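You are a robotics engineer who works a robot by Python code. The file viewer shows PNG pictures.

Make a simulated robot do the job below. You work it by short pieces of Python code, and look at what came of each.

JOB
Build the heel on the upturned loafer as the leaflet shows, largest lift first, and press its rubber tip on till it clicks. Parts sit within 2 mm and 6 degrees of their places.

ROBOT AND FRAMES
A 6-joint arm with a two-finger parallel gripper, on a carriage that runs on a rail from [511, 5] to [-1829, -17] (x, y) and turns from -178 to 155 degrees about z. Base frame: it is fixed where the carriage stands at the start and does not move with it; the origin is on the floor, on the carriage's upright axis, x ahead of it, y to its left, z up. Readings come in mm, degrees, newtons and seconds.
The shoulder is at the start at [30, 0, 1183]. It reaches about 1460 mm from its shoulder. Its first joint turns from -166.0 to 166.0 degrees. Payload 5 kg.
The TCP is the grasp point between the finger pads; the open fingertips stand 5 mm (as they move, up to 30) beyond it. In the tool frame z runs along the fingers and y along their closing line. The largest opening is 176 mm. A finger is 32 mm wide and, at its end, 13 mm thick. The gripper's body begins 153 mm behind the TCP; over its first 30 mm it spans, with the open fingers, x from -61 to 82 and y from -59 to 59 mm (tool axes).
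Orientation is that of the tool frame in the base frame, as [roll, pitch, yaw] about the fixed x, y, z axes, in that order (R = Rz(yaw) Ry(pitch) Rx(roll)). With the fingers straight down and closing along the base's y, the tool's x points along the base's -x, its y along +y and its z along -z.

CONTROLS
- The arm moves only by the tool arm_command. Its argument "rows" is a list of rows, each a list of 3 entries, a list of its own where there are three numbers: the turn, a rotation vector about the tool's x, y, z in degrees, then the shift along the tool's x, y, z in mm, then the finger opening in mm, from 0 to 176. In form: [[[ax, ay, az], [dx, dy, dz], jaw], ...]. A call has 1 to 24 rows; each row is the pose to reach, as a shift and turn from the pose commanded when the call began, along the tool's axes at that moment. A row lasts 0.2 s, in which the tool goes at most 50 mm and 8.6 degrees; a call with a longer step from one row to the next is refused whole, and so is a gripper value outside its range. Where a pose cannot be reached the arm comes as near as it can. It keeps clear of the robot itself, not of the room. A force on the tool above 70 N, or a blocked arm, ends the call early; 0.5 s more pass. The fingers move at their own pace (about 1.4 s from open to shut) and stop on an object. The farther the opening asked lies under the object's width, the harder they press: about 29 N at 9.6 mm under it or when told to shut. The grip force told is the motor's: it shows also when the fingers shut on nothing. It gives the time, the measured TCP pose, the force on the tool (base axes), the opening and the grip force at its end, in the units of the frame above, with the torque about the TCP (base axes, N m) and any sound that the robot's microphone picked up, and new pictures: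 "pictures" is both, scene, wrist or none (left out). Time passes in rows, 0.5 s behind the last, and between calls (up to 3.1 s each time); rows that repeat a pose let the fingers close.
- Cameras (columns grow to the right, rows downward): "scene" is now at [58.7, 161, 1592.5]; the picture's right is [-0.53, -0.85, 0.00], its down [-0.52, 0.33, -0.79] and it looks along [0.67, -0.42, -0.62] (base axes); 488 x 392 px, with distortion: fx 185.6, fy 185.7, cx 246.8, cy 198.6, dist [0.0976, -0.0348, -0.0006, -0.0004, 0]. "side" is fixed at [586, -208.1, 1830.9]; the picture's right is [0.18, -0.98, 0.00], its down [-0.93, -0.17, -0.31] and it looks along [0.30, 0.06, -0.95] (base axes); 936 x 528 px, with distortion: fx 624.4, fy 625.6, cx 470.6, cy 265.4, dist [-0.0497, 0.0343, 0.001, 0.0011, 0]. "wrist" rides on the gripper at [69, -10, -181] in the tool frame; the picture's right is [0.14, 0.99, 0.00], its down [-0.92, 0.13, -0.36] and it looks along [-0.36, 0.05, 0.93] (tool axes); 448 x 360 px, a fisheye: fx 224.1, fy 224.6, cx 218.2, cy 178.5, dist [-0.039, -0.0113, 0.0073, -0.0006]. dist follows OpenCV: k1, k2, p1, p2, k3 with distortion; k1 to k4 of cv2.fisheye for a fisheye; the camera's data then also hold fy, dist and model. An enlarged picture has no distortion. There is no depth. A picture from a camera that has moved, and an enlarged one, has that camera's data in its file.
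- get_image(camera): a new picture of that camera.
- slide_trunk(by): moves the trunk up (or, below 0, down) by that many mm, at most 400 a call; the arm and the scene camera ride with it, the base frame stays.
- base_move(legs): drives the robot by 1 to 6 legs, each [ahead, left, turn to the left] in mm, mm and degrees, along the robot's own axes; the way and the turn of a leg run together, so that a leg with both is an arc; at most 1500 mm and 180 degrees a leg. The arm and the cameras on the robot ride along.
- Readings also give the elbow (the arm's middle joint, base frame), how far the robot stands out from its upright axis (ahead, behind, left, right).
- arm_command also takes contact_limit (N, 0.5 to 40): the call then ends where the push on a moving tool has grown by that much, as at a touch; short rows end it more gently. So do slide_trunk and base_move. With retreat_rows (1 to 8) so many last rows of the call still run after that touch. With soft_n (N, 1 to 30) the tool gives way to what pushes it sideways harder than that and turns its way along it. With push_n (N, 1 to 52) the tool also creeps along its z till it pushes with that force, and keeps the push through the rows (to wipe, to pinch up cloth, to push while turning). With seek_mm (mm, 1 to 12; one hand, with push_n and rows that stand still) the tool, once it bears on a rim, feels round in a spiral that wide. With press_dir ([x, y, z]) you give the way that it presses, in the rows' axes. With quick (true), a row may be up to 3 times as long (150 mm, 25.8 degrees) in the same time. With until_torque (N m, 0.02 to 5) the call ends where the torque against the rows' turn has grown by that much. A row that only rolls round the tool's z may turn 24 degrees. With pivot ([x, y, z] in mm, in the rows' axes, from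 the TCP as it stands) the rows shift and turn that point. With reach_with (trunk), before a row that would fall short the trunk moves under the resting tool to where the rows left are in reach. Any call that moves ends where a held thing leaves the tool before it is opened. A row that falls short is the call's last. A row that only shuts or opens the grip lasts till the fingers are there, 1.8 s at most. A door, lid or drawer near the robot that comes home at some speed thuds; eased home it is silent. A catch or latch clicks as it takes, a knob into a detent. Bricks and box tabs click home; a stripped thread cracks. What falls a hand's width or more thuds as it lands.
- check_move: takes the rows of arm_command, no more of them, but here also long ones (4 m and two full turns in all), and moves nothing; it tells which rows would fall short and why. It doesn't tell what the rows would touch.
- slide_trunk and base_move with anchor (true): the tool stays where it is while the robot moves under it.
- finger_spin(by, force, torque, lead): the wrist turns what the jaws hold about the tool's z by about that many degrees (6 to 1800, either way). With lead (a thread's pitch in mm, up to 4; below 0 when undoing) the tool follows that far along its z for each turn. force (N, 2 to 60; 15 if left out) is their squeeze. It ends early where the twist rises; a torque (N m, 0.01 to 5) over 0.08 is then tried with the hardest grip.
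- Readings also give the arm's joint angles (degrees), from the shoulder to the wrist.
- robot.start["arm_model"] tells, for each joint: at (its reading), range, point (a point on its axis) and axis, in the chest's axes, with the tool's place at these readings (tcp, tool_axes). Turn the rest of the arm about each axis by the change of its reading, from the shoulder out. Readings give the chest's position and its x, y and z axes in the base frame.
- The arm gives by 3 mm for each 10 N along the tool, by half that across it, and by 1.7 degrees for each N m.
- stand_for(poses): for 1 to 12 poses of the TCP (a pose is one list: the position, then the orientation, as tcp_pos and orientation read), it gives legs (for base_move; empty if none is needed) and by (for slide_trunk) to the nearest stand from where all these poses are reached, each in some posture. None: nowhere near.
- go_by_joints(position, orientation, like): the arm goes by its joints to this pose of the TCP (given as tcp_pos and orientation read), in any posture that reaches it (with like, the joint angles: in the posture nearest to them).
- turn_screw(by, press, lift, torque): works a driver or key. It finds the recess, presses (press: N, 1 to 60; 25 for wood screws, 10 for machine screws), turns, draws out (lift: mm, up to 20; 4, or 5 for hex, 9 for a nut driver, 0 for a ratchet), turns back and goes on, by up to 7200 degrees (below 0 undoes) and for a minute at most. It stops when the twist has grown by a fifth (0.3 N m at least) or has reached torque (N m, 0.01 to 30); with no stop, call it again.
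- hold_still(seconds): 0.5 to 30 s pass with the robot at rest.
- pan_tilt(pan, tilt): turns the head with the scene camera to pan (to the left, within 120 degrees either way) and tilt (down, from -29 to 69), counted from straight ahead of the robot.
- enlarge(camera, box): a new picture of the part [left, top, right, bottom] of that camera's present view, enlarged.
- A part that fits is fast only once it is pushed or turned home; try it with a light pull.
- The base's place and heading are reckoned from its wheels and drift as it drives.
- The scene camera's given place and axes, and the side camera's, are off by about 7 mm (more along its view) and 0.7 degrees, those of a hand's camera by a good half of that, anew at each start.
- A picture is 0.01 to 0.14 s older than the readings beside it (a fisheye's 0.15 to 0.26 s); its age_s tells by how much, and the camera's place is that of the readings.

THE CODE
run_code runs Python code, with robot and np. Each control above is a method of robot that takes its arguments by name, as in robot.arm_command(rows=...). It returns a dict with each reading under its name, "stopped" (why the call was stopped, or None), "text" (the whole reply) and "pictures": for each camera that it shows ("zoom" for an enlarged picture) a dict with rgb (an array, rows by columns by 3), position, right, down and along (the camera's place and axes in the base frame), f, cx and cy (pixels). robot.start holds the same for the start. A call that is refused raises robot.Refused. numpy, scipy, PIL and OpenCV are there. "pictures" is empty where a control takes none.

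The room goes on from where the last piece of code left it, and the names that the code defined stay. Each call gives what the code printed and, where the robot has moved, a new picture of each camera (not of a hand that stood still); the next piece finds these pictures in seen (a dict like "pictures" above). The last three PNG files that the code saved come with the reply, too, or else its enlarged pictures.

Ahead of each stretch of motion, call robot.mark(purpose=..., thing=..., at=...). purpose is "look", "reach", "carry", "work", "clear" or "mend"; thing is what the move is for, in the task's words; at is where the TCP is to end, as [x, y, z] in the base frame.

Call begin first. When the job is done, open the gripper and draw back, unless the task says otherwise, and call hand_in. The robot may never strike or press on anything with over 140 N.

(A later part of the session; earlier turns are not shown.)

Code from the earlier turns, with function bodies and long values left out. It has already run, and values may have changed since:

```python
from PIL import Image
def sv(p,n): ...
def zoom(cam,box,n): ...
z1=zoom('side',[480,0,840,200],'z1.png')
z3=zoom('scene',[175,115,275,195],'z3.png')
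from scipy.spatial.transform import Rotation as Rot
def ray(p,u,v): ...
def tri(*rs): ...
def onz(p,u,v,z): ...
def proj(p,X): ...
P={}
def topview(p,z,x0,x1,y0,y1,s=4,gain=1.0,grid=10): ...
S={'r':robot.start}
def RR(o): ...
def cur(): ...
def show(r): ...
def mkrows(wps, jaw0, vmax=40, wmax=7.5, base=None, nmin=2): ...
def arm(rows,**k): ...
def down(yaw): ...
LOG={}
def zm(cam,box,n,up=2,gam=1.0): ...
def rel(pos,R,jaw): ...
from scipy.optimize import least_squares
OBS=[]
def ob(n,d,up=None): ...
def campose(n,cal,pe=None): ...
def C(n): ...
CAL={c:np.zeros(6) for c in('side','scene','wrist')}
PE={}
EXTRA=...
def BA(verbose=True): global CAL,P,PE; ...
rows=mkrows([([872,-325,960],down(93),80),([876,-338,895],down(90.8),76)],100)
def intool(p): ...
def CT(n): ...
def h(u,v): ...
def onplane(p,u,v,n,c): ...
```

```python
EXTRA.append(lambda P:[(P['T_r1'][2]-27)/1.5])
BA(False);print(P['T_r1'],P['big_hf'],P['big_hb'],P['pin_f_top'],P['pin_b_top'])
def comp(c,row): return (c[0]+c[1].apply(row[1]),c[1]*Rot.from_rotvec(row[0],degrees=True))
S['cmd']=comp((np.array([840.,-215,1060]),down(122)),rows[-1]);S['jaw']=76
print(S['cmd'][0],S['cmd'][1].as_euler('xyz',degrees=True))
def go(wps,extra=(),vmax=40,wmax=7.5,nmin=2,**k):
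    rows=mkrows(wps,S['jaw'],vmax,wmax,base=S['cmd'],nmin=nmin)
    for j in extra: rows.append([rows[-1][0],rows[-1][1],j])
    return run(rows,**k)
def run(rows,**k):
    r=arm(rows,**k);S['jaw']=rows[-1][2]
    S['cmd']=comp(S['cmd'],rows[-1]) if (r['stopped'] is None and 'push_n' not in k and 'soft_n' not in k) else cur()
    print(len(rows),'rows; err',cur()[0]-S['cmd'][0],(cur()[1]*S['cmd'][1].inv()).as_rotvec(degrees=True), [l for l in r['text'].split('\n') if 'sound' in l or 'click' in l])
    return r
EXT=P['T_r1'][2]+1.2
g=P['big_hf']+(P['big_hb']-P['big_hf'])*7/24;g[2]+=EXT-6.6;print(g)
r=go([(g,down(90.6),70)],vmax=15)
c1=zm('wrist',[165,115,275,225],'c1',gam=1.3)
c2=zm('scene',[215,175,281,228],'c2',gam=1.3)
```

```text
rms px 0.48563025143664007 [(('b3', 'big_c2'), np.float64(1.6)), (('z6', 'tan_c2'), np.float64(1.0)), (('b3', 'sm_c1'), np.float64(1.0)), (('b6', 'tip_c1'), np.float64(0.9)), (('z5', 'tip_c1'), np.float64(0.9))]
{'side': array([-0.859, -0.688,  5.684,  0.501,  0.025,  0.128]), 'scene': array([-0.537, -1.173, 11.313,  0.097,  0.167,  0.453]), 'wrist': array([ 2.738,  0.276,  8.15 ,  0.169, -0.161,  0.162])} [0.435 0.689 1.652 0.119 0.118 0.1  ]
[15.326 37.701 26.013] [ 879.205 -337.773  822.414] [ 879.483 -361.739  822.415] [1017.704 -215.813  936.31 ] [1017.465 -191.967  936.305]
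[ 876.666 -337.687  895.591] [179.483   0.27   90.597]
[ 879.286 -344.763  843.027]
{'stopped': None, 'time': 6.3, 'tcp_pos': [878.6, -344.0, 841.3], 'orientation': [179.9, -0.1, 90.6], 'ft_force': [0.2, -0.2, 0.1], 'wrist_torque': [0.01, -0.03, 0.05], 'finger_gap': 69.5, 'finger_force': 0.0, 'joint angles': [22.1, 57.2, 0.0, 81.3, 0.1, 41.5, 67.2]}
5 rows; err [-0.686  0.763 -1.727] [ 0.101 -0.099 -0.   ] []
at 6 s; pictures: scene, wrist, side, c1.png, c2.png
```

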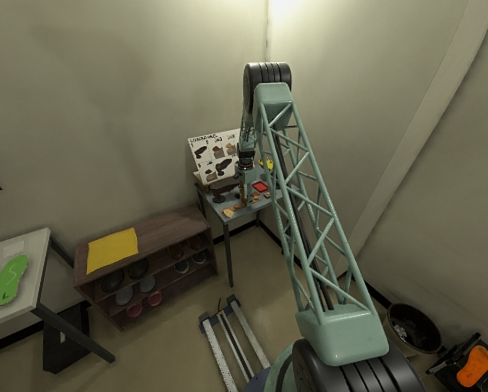

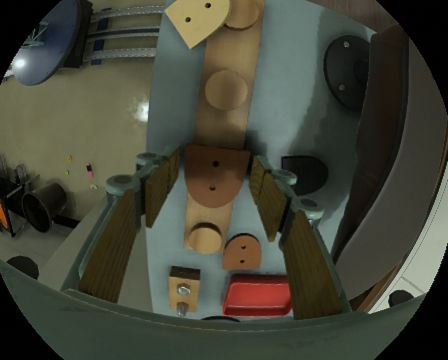

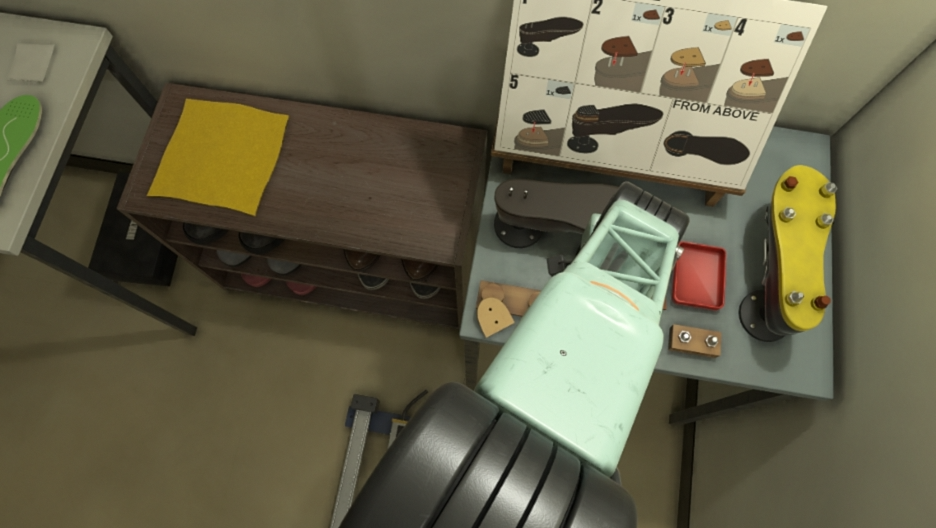

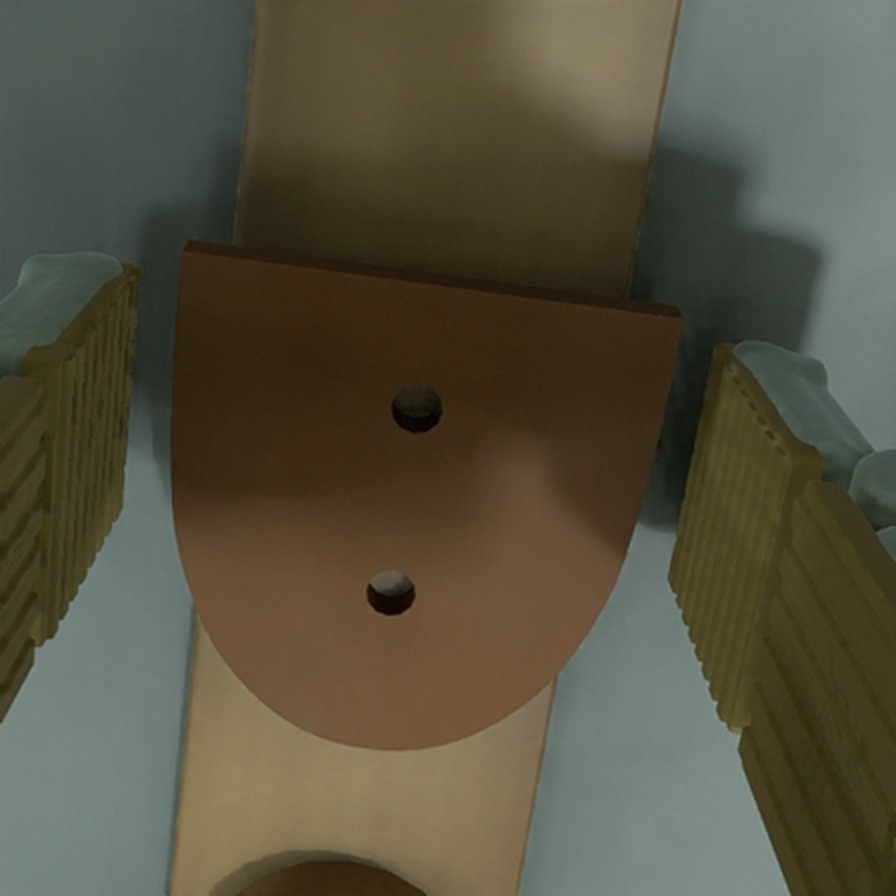

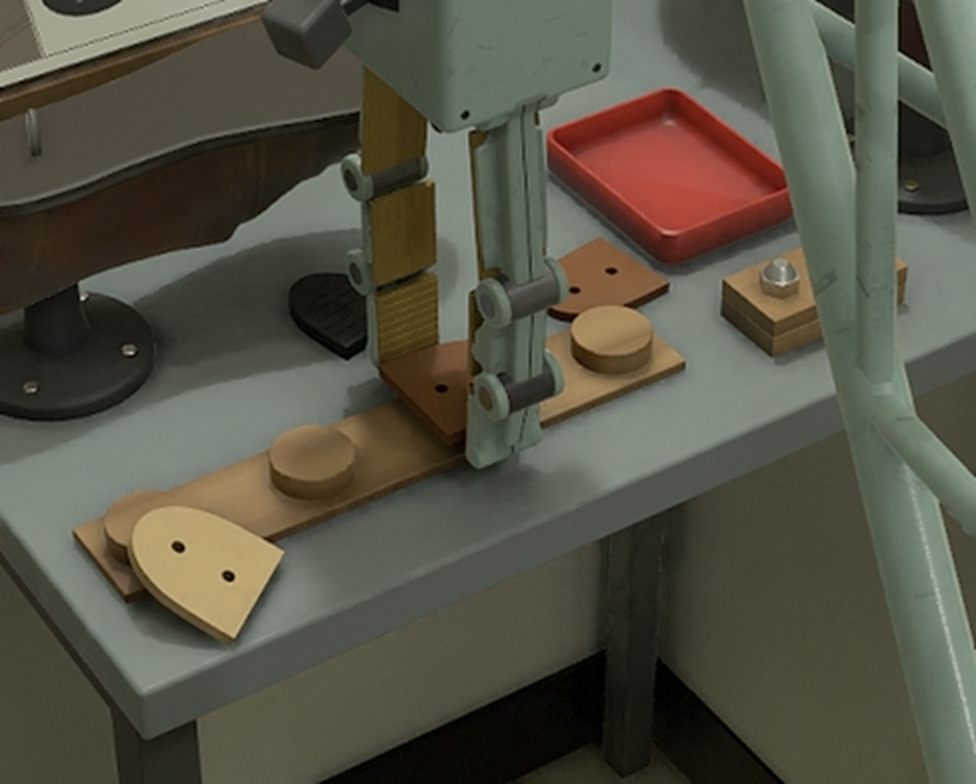

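```python
ob('c1',dict(big_hf=(416.5,409),big_hb=(391,592),big_c1=(682,319),big_c2=(182,252)))
BA(False);print(P['T_r1'],P['big_hf'],P['big_hb'],PE)
t,R=cur();print(R.inv().apply(P['big_hf']-t),R.inv().apply(P['big_hb']-t))
r=run([[[0,0,0],[0,0.3,-1.0],62],[[0,0,0],[0,0.3,-1.0],46]])
c3=zm('wrist',[165,115,275,225],'c3',gam=1.3)
```

```text
rms px 0.48822590768883234 [(('b3', 'big_c2'), np.float64(1.6)), (('z6', 'tan_c2'), np.float64(1.0)), (('b3', 'sm_c1'), np.float64(1.0)), (('c1', 'big_hb'), np.float64(0.9)), (('b6', 'tip_c1'), np.float64(0.9))]
{'side': array([-0.345, -0.446,  4.9  ,  0.516, -0.023,  0.155]), 'scene': array([-0.074, -1.542, 10.383,  0.072,  0.139,  0.504]), 'wrist': array([ 2.764,  0.37 ,  7.77 ,  0.196, -0.167,  0.165])} [0.421 0.681 1.623 0.117 0.114 0.1  ]
[15.359 37.781 26.1  ] [ 879.09  -337.555  822.271] [ 879.352 -361.459  822.264] {(np.float64(840.4), np.float64(-216.2), np.float64(1060.3)): array([-0.284,  0.194,  0.04 ,  0.172,  0.112, -0.11 ]), (np.float64(876.2), np.float64(-336.9), np.float64(895.4)): array([ 0.019,  0.076, -0.511, -0.207,  0.004,  0.081]), (np.float64(878.6), np.float64(-344.0), np.float64(841.3)): array([ 0.107, -0.189,  0.154, -0.013, -0.003, -0.002])}
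[ 6.406  0.524 19.042] [-17.499   0.536  19.006]
{'stopped': None, 'time': 7.2, 'tcp_pos': [878.7, -344.1, 843.7], 'orientation': [179.9, 0.0, 90.6], 'ft_force': [0.6, -0.1, 0.4], 'wrist_torque': [-0.05, 0.02, 0.01], 'finger_gap': 57.6, 'finger_force': 29.1, 'joint angles': [22.1, 57.1, 0.0, 81.3, 0.1, 41.6, 67.3]}
2 rows; err [-0.886  0.66  -0.327] [ 0.001 -0.1    0.   ] []
at 7 s; pictures: scene, wrist, side, c3.png
```

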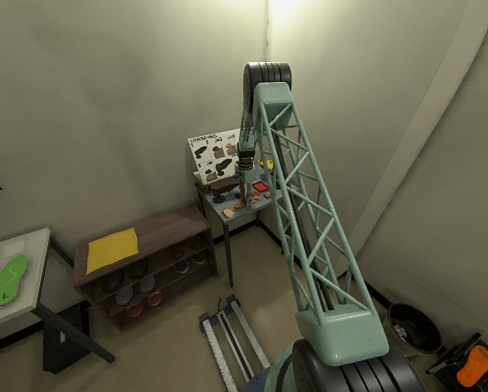

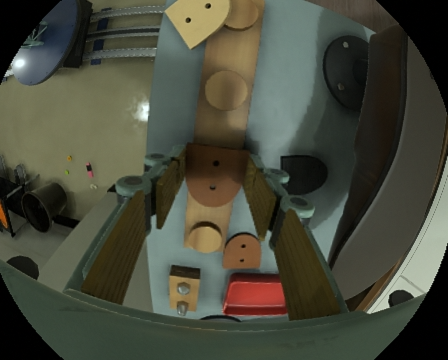

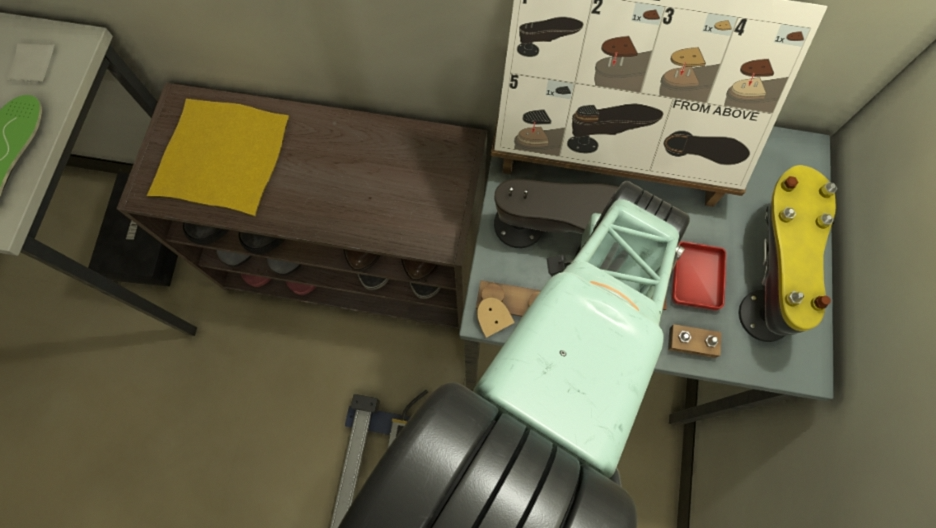

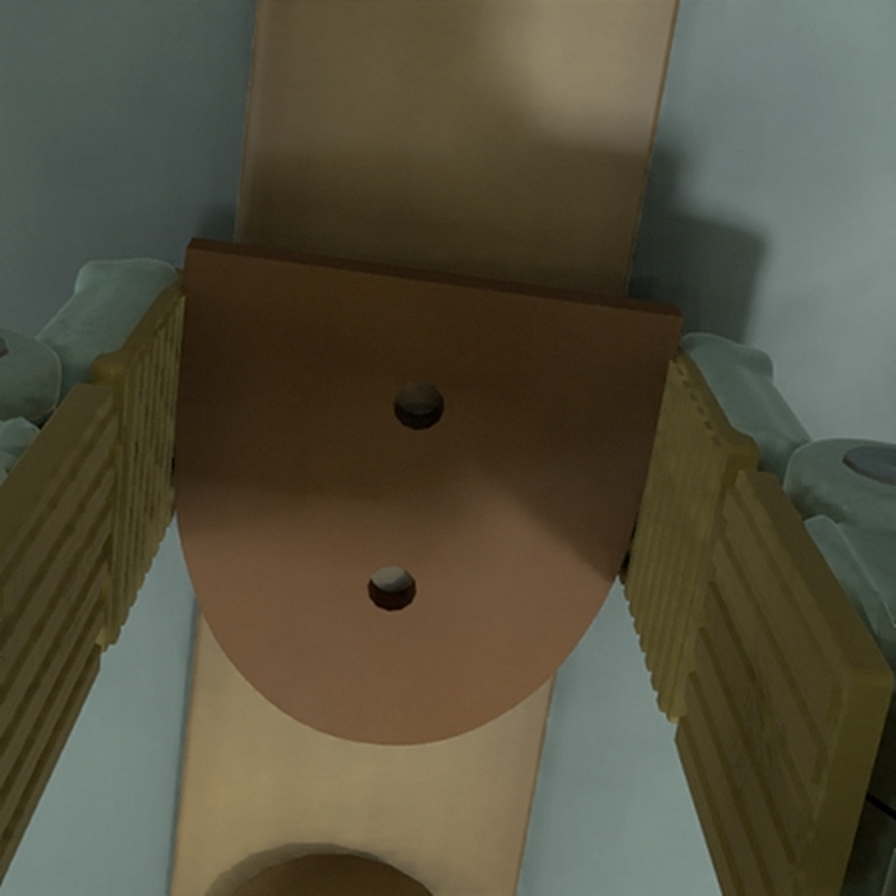

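```python
for n,p,c in (('z1',z1,'side'),('z3',z3,'scene')): p['cam']=c;p['tcp']=LOG['z2']['tcp'];LOG[n]=p
print(tri(ray(C('z1'),36,396),ray(C('a3'),*h(152,412))),tri(ray(C('z1'),346,177),ray(C('z3'),200,187)),tri(ray(C('z1'),443,43),ray(C('z3'),209,121)))
robot.mark(purpose='carry',thing='largest lift',at=[1017.6,-209,942])
r=go([([879,-343,880],down(97),46),([910,-315,975],down(150),46),([968,-264,1000],down(228),46)])
print(proj(dict(seen['wrist'],**{k:v for k,v in robot.get_image(camera='wrist')['pictures']['wrist'].items()}),P['pin_f_top']))
d1=zm('wrist',[165,115,275,225],'d1',gam=1.3)
d2=zm('wrist',[175,185,255,265],'d2',gam=1.3)
```

```text
(array([1103.362, -151.925,  894.645]), [np.float64(0.3881775825909258), np.float64(0.3881775825909708)]) (array([1201.765, -312.079, 1035.947]), [np.float64(5.09347903254202), np.float64(5.093479032542722)]) (array([1234.392, -346.669, 1114.306]), [np.float64(0.884497129282358), np.float64(0.8844971292827855)])
{'stopped': None, 'time': 11.4, 'tcp_pos': [968.0, -265.9, 999.7], 'orientation': [-179.8, -0.1, -132.2], 'ft_force': [-0.2, -0.2, -0.6], 'wrist_torque': [-0.02, 0.01, 0.0], 'finger_gap': 57.6, 'finger_force': 28.8, 'joint angles': [15.7, 53.2, 0.0, 67.7, -0.3, 59.0, -63.4]}
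19 rows; err [ 0.  -1.9 -0.3] [-0.208 -0.081 -0.2  ] []
[208.289 211.077]
at 11 s; pictures: scene, wrist, side, d1.png, d2.png
```

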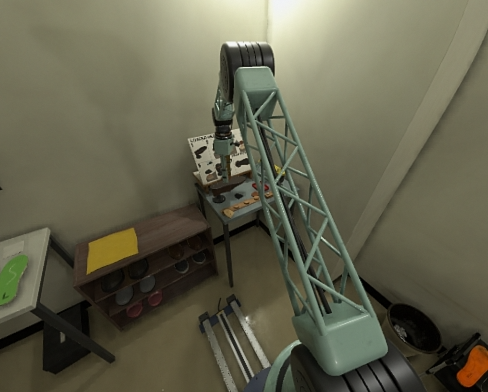

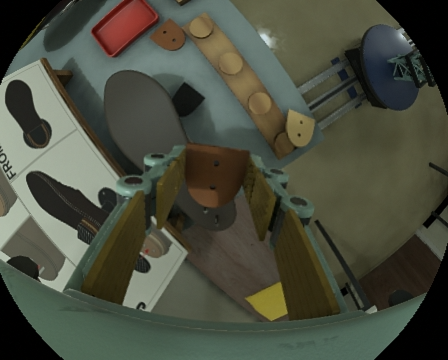

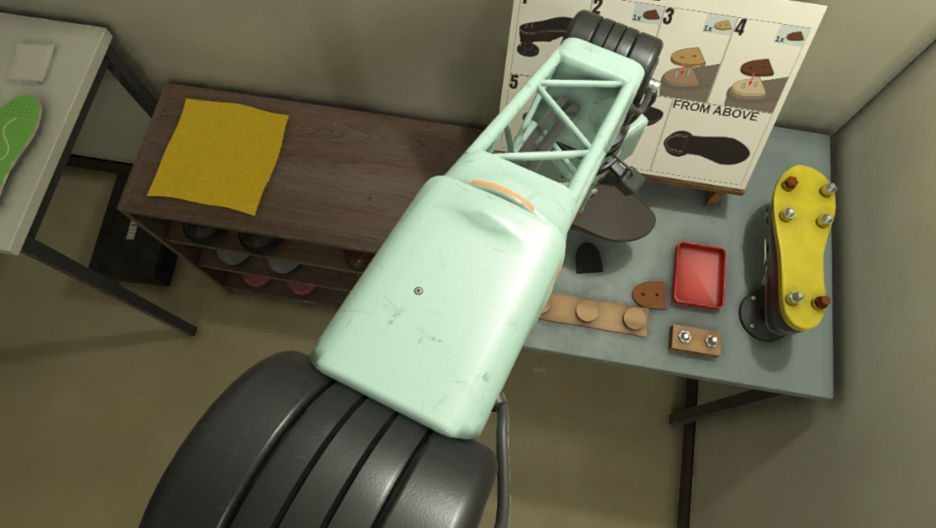

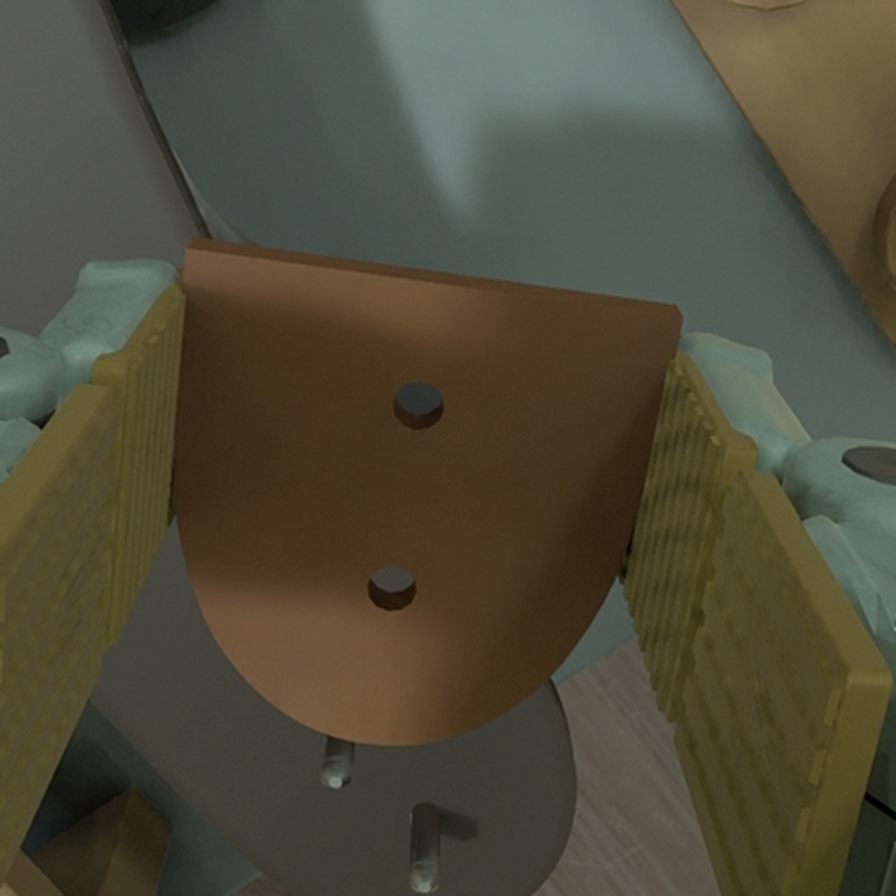

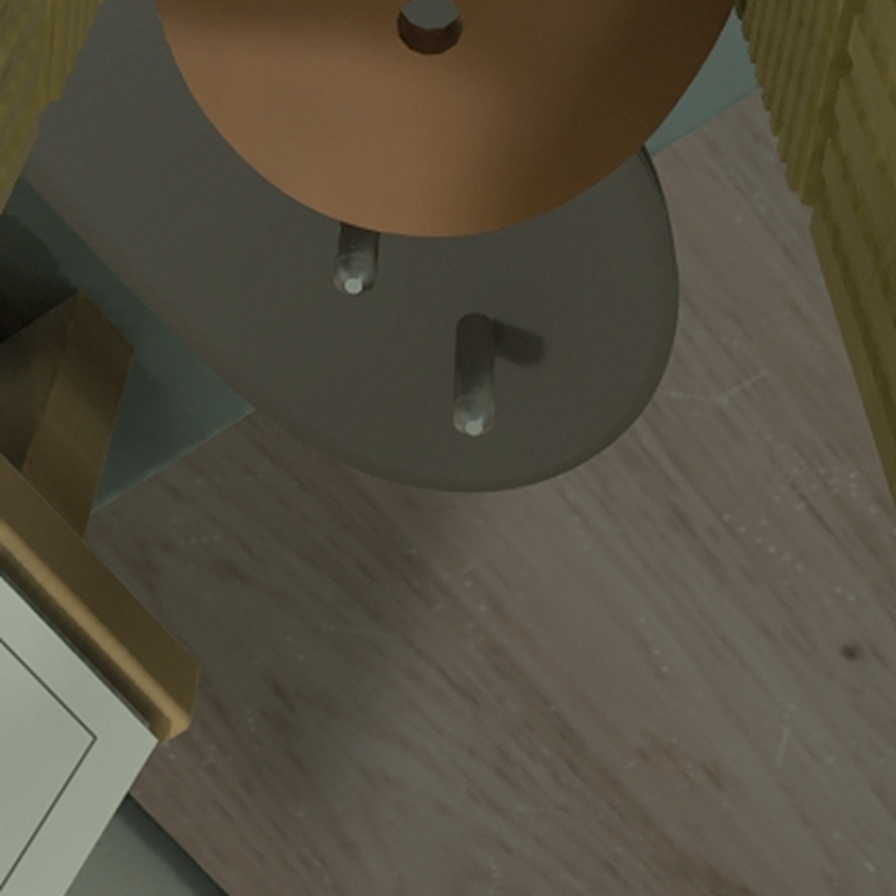

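```python
d3=zm('wrist',[125,8,235,122],'d3',gam=1.5)
d4=zm('wrist',[243,85,323,165],'d4',gam=1.1)
d5=zm('scene',[195,150,256,200],'d5',gam=1.4)
```

```text
at 11 s; pictures: d3.png, d4.png, d5.png
```

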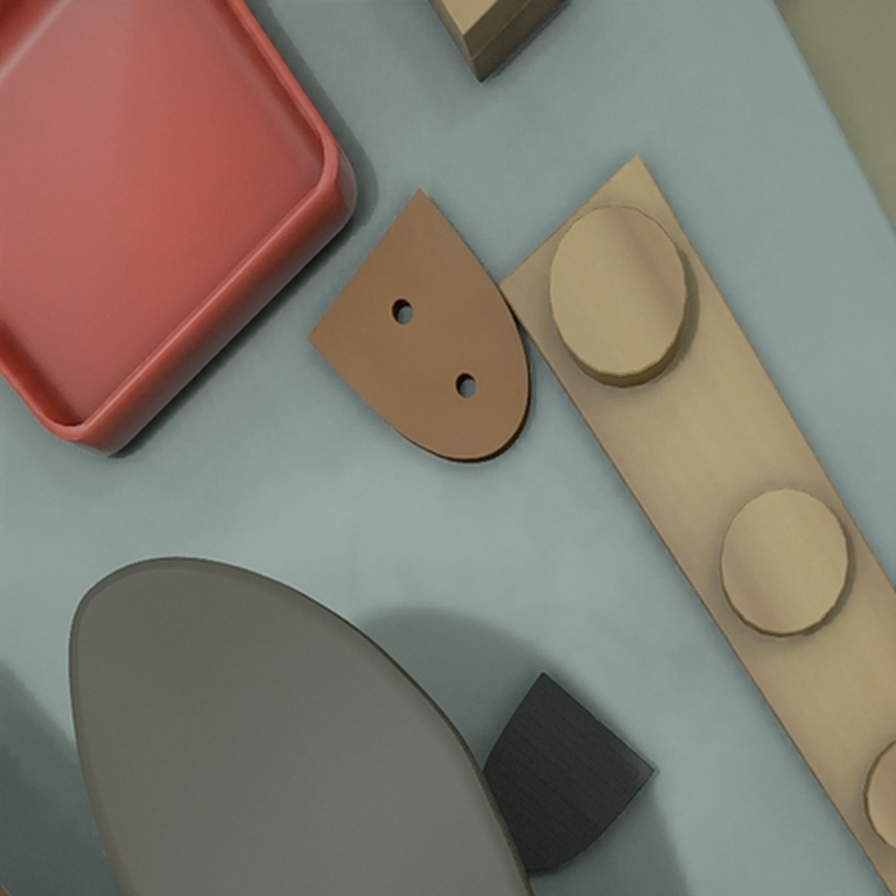

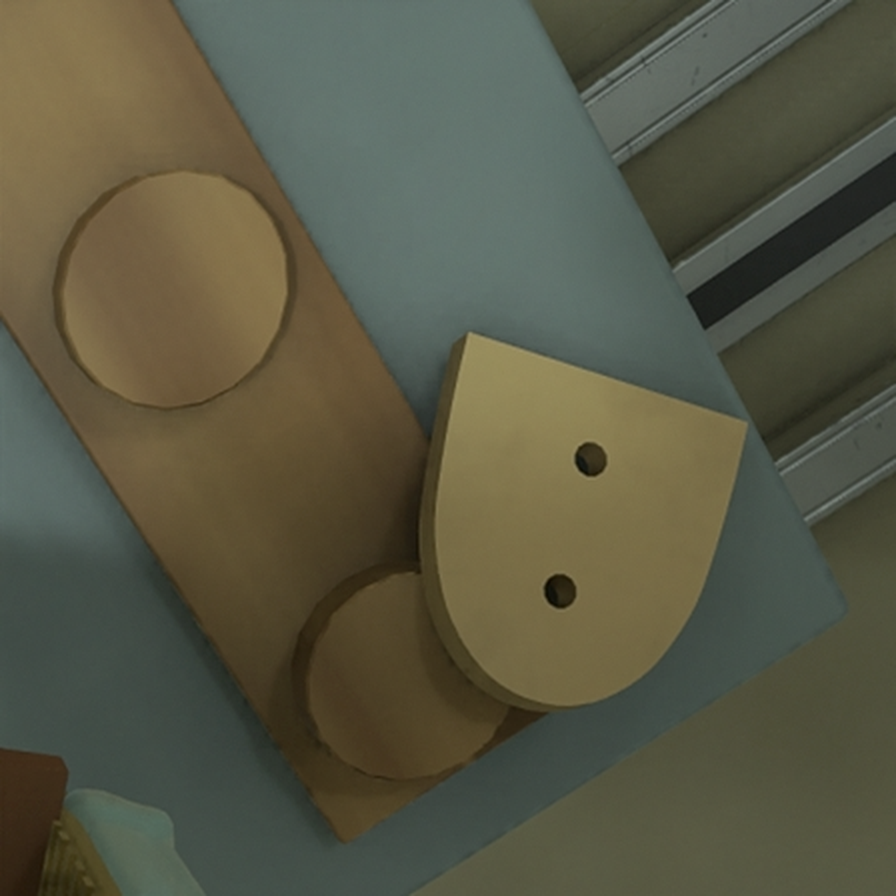

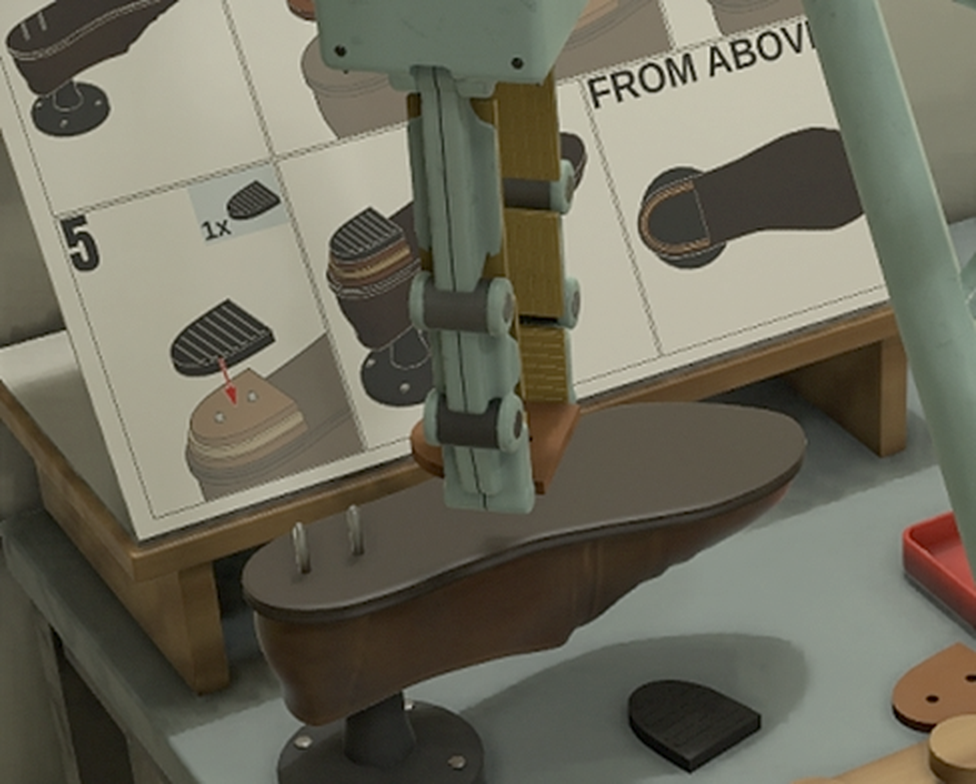

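```python
ob('d2',dict(pin_f_top=(353,285.5),pin_b_top=(474,427)))
ob('d3',dict(sm_hf=(402,311.5),sm_hb=(465.5,385.5),sm_c1=(420,187),sm_c2=(307,337),rack_c3=(639,154),tip_c2=(543,672),tip_c1=(655,769)))
ob('d4',dict(tan_hf=(590.5,459),tan_hb=(560,591),tan_c1=(469,332),tan_c2=(747,422),rack_c=(343,844),peg2=(176,289)))
OBS[:]=[o for o in OBS if (o[0],o[1]) not in (('b3','big_c2'),('z6','tan_c2'))]
BA()
print('pin base',onplane(C('d2'),*h(476,331),[1,1,0],P['pin_b_top'][:2].sum()))
def holes_tool(n,f,b,z=None):
    p=CT(n)
    if z is None:
        a,c=onz(p,*h(*f),20),onz(p,*h(*b),20);D=np.linalg.norm(P['big_hf']-P['big_hb']);z=p['position'][2]+(20-p['position'][2])*D/np.linalg.norm(a-c)
    return onz(p,*h(*f),z),onz(p,*h(*b),z)
print(holes_tool('d1',(418.7,405.3),(392,588)))
ZT=843.7-P['big_hf'][2]
HF,HB=holes_tool('d1',(418.7,405.3),(392,588),ZT);print(HF,HB)
def place(HF,HB,ztop):
    dp=P['pin_b_top']-P['pin_f_top'];dh=down(0).apply(HB-HF)
    yaw=np.degrees(np.arctan2(dp[1],dp[0])-np.arctan2(dh[1],dh[0]));R=down(yaw)
    m=(P['pin_b_top']+P['pin_f_top'])/2;m[2]=ztop
    return m-R.apply((HF+HB)/2),R,yaw
print(place(HF,HB,P['pin_f_top'][2]+6.2+2.5))
```

```text
rms px 0.48205783791934587 [(('z5', 'tip_c1'), np.float64(1.5)), (('b3', 'sm_c1'), np.float64(1.1)), (('b5', 'rack_c'), np.float64(1.0)), (('c1', 'big_hb'), np.float64(1.0)), (('b3', 'T_dl'), np.float64(0.9))]
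{'side': array([-1.524, -0.799,  4.447,  0.514,  0.064,  0.147]), 'scene': array([-0.362, -0.025,  8.146,  0.13 ,  0.163,  0.483]), 'wrist': array([ 2.377, -0.152,  8.398,  0.046, -0.039,  0.32 ])} [0.314 0.627 1.528 0.085 0.082 0.096]
T_dl [ 16.4 -55.5 -16.8] [0.3 0.3 1.7]
T_dr [ 16.3  55.5 -16.9] [0.3 0.3 1.7]
T_l1 [ 15.5 -37.6  26. ] [0.2 0.2 1.5]
T_l2 [-15.  -37.4  26.2] [0.3 0.2 1.5]
T_pr [ 17.3  55.  -69.4] [0.7 0.9 2. ]
T_r1 [15.3 37.8 26. ] [0.2 0.2 1.5]
T_r2 [-15.3  37.7  26. ] [0.2 0.2 1.5]
big_c1 [ 908.6 -323.2  820.6] [0.3 0.3 1.7]
big_c2 [ 850.6 -323.7  820.6] [0.3 0.3 1.7]
big_hb [ 880.  -362.1  821.4] [0.3 0.4 1.7]
big_hf [ 879.7 -338.1  821.4] [0.3 0.3 1.7]
bolt1 [ 994.2 -190.   809.5] [0.7 0.4 2. ]
bolt2 [ 994.6 -239.9  809.6] [0.7 0.4 2.1]
peg2 [ 878.9 -271.2  814.9] [0.3 0.3 1.7]
pin_b_top [1018.3 -192.   935.6] [0.5 0.4 1.6]
pin_f_top [1018.6 -215.9  935.6] [0.5 0.4 1.6]
rack_c [ 902.7 -166.2  803. ] [0.4 0.4 1.7]
rack_c3 [ 856.4 -455.8  802.7] [0.4 0.6 1.7]
sm_c1 [ 909.8 -485.3  801.6] [0.5 0.6 1.8]
sm_c2 [ 958.8 -478.7  801.3] [0.5 0.6 1.8]
sm_hb [ 928.7 -443.1  802.5] [0.4 0.5 1.8]
sm_hf [ 932.1 -466.9  802.4] [0.5 0.5 1.8]
tan_c1 [ 839.9 -234.8  805. ] [0.3 0.3 1.7]
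tan_c2 [ 806.8 -192.8  803. ] [0.4 0.4 1.7]
tan_hb [ 850.8 -191.4  819.8] [0.4 0.4 1.7]
tan_hf [ 833.9 -205.2  809.9] [0.4 0.4 1.7]
tip_c1 [ 945.6 -326.9  806.2] [0.4 0.4 1.9]
tip_c2 [ 957.7 -370.9  804.3] [0.5 0.4 1.9]
[ 840.4 -216.2 1060.3] [-0.401  0.219  0.104  0.123  0.193 -0.056]
[ 876.2 -336.9  895.4] [ 0.331 -0.11  -0.564 -0.2    0.005  0.123]
[ 878.6 -344.   841.3] [ 0.572 -0.439  0.211 -0.017 -0.01   0.008]
[ 968.  -265.9  999.7] [-0.612  0.355  0.003  0.104  0.071 -0.673]
pin base [1018.199 -191.844  913.483]
(array([ 4.007, -0.216, 23.612]), array([-19.945,  -0.407,  23.612]))
[ 4.417 -0.262 22.288] [-19.374  -0.452  22.288]
(array([1018.294, -211.405,  966.606]), Rotation.from_matrix(array([[ 0.021, -1.   , -0.   ],
                            [-1.   , -0.021, -0.   ],
                            [ 0.   ,  0.   , -1.   ]])), np.float64(-88.80306919688189))
at 11 s; pictures: none, as the robot has not moved
```

```python
import inspect
PRI=np.array([.7,.7,.7,.17,.17,.4])
def BA(verbose=True):
    global CAL,PE,P
    names=sorted({o[1] for o in OBS});poses=sorted({tuple(LOG[o[0]]['tcp'][0]) for o in OBS if LOG[o[0]]['cam']=='wrist'})
    X0=[P[k] if k in P else tri(*[ray(C(o[0]),o[2],o[3]) for o in OBS if o[1]==k])[0] for k in names]
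    def un(x):
        cal={c:x[6*i:6*i+6] for i,c in enumerate(('side','scene','wrist'))}
        pe={q:x[18+6*i:24+6*i] for i,q in enumerate(poses)}
        return cal,pe,dict(zip(names,x[18+6*len(poses):].reshape(-1,3)))
    def res(x):
        cal,pe,Pn=un(x);out=[];cp={n:campose(n,cal,pe.get(tuple(LOG[n]['tcp'][0]))) for n in {o[0] for o in OBS}}
        for n,k,u,v in OBS:
            p=LOG[n];o,M=cp[n];X=Pn[k]
            if k.startswith('T_'):
                e=pe.get(tuple(p['tcp'][0]),np.zeros(6));X=p['tcp'][0]+e[:3]+Rot.from_rotvec(e[3:],degrees=True).apply(p['tcp'][1].apply(X))
            q=(X-o)@M;out+=[(p['cx']+p['f']*q[0]/q[2]-u)/.6,(p['cy']+p['f']*q[1]/q[2]-v)/.6]
        for c,s in(('side',1),('scene',1),('wrist',.55)): out+=list(cal[c]/(s*np.array([4,4,9,.45,.45,.45])))
        for q in poses: out+=list(pe[q]/PRI)
        for e in EXTRA: out+=list(e(Pn))
        return np.array(out)
    x0=np.r_[np.concatenate([CAL[c] for c in('side','scene','wrist')]),np.concatenate([PE.get(q,np.zeros(6)) for q in poses]),np.ravel(X0)]
    s=least_squares(res,x0,loss='soft_l1',f_scale=2.0);CAL,PE,Pn=un(s.x);P.update(Pn)
    e=np.hypot(*s.fun[:2*len(OBS)].reshape(-1,2).T)*.6
    print('rms px',np.sqrt((e**2).mean()),[(OBS[i][:2],round(float(e[i]),1)) for i in np.argsort(-e)[:5]]);print(CAL)
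    if verbose:
        for k in names: print(k,P[k].round(1),end='; ')
        print()
        for q in poses: print(np.array(q),PE[q])
BA()
HF,HB=holes_tool('d1',(418.7,405.3),(392,588),22.5)
g,R,yaw=place(HF,HB,P['pin_f_top'][2]+6.2+4);print(g,yaw)
r=go([(g+[-6,-7,14],down(yaw-4),46),(g,R,46)],vmax=25,extra=[46])
e1=zm('wrist',[180,138,255,213],'e1',gam=1.5)
e2=zm('scene',[195,160,250,205],'e2',gam=1.4)
e3=zm('wrist',[90,60,370,290],'e3',gam=1.3)
```

```text
rms px 0.4569319183701666 [(('z5', 'tip_c1'), 1.5), (('b3', 'sm_c1'), 1.1), (('b3', 'T_dl'), 1.0), (('a3', 'sm_c1'), 0.9), (('z6', 'pin_b_top'), 0.9)]
{'side': array([-2.229, -0.923,  3.301,  0.473,  0.087, -0.02 ]), 'scene': array([-0.618,  0.639,  7.217,  0.147,  0.179,  0.285]), 'wrist': array([ 2.568, -0.343,  8.186,  0.006, -0.106,  0.165])}
T_dl [ 16.5 -55.5 -16.9]; T_dr [ 16.6  55.5 -16.9]; T_l1 [ 15.4 -37.7  26.2]; T_l2 [-15.1 -37.5  26.4]; T_pr [ 17.7  55.  -69.6]; T_r1 [15.3 37.7 26.2]; T_r2 [-15.3  37.7  26.3]; big_c1 [ 908.7 -323.3  820. ]; big_c2 [ 850.5 -324.   820. ]; big_hb [ 880.1 -362.4  820.9]; big_hf [ 879.8 -338.4  820.9]; bolt1 [ 994.  -189.7  808.5]; bolt2 [ 994.6 -239.7  808.6]; peg2 [ 878.7 -271.3  814.3]; pin_b_top [1018.3 -191.4  934.9]; pin_f_top [1018.6 -215.4  934.9]; rack_c [ 902.2 -166.1  802.2]; rack_c3 [ 856.6 -456.4  802.1]; sm_c1 [ 910.2 -485.7  801.3]; sm_c2 [ 959.3 -479.   801. ]; sm_hb [ 929.  -443.4  802.1]; sm_hf [ 932.5 -467.2  802.1]; tan_c1 [ 839.6 -235.   804.2]; tan_c2 [ 806.2 -192.9  802.2]; tan_hb [ 850.4 -191.5  819. ]; tan_hf [ 833.5 -205.3  809.1]; tip_c1 [ 945.7 -327.   805.5]; tip_c2 [ 957.9 -371.1  803.7]; 
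[ 840.4 -216.2 1060.3] [-0.426  0.257  0.538  0.222  0.219 -0.035]
[ 876.2 -336.9  895.4] [ 0.573 -0.216 -0.822 -0.25   0.013  0.169]
[ 878.6 -344.   841.3] [ 0.714 -0.571  0.232 -0.052 -0.011  0.079]
[ 968.  -265.9  999.7] [-0.985  0.432  0.028  0.135  0.095 -0.679]
[1018.202 -210.925  967.617] -88.74728070737947
{'stopped': None, 'time': 13.6, 'tcp_pos': [1018.5, -210.3, 967.5], 'orientation': [-179.8, -0.2, -89.0], 'ft_force': [0.0, 0.6, 0.4], 'wrist_torque': [0.02, -0.01, 0.0], 'finger_gap': 57.6, 'finger_force': 28.8, 'joint angles': [12.0, 58.2, 0.0, 60.7, -0.2, 61.0, -102.9]}
9 rows; err [ 0.298  0.625 -0.117] [-0.196 -0.204 -0.252] []
at 14 s; pictures: scene, wrist, side, e1.png, e2.png, e3.png
```

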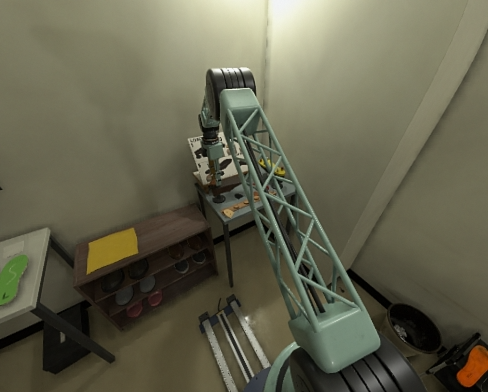

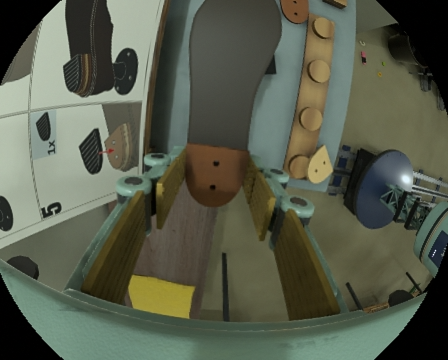

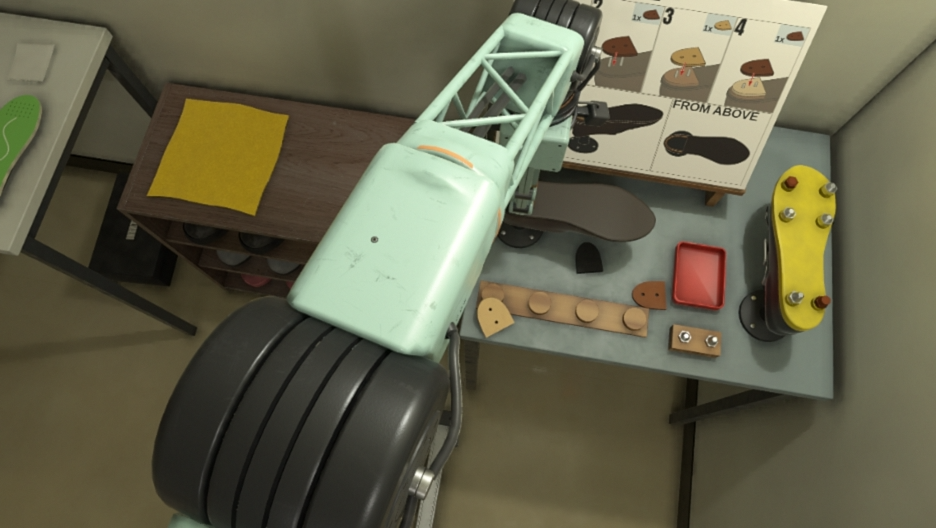

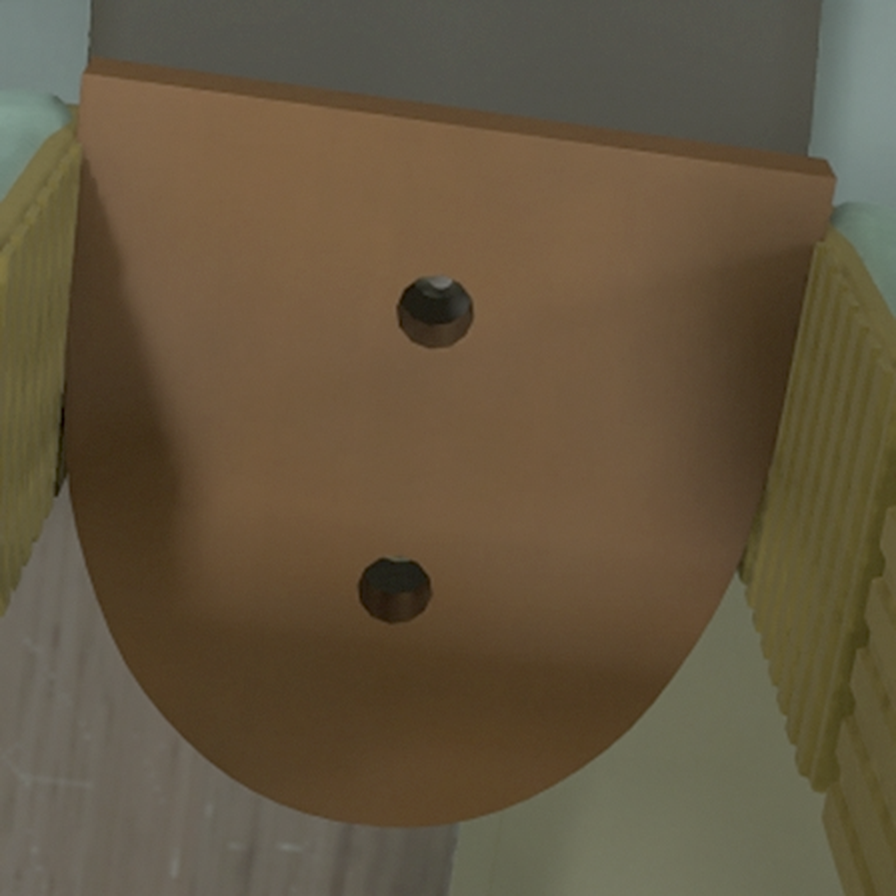

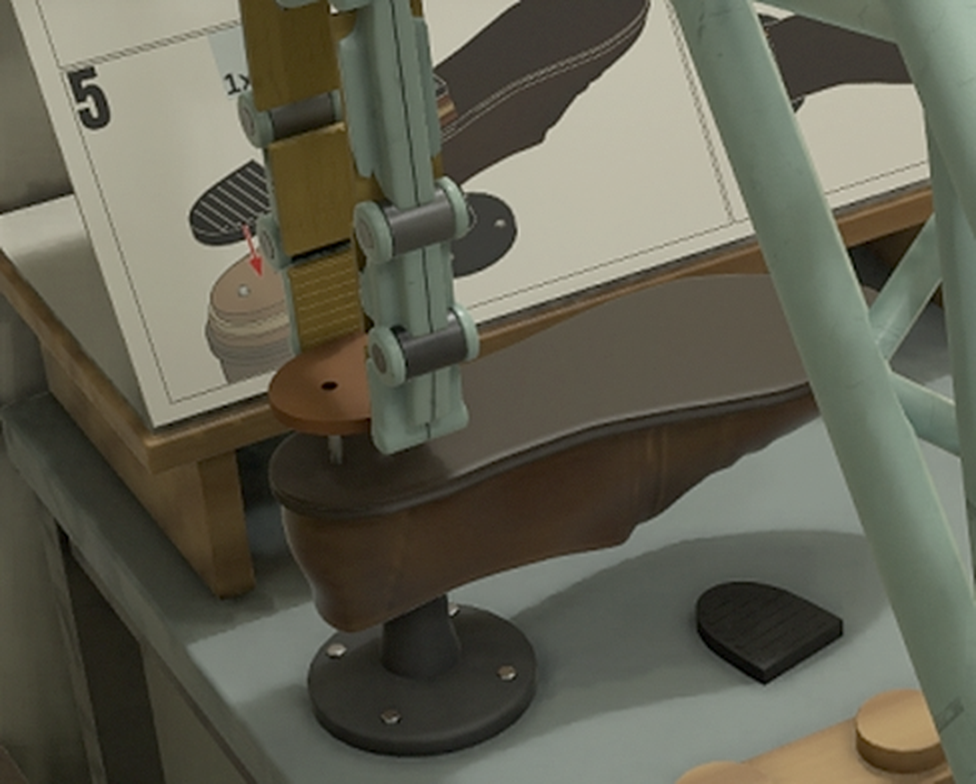

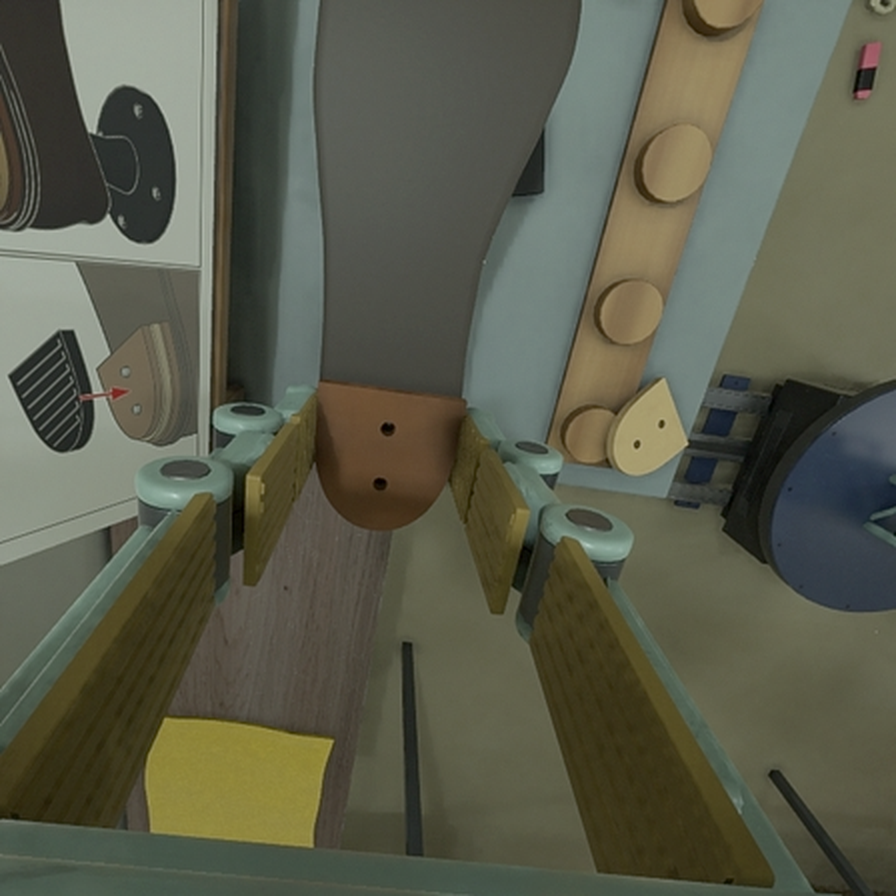

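```python
HF,HB=holes_tool('e1',(435,312),(395,589.5),22.5);print(HF,HB)
zt=cur()[0][2]-P['pin_f_top'][2]
print(holes_tool('e1',(441,279),(398,551),zt))
e4=zm('wrist',[270,120,345,195],'e4',gam=1.2)
e5=zm('wrist',[65,115,155,200],'e5',gam=1.2)
e6=zm('wrist',[170,0,345,150],'e6',gam=1.2)
```

```text
[ 4.856 -0.488 22.5  ] [-19.179  -0.529  22.5  ]
(array([ 4.572, -0.022, 32.583]), array([-19.977,  -0.381,  32.583]))
at 14 s; pictures: e4.png, e5.png, e6.png
```

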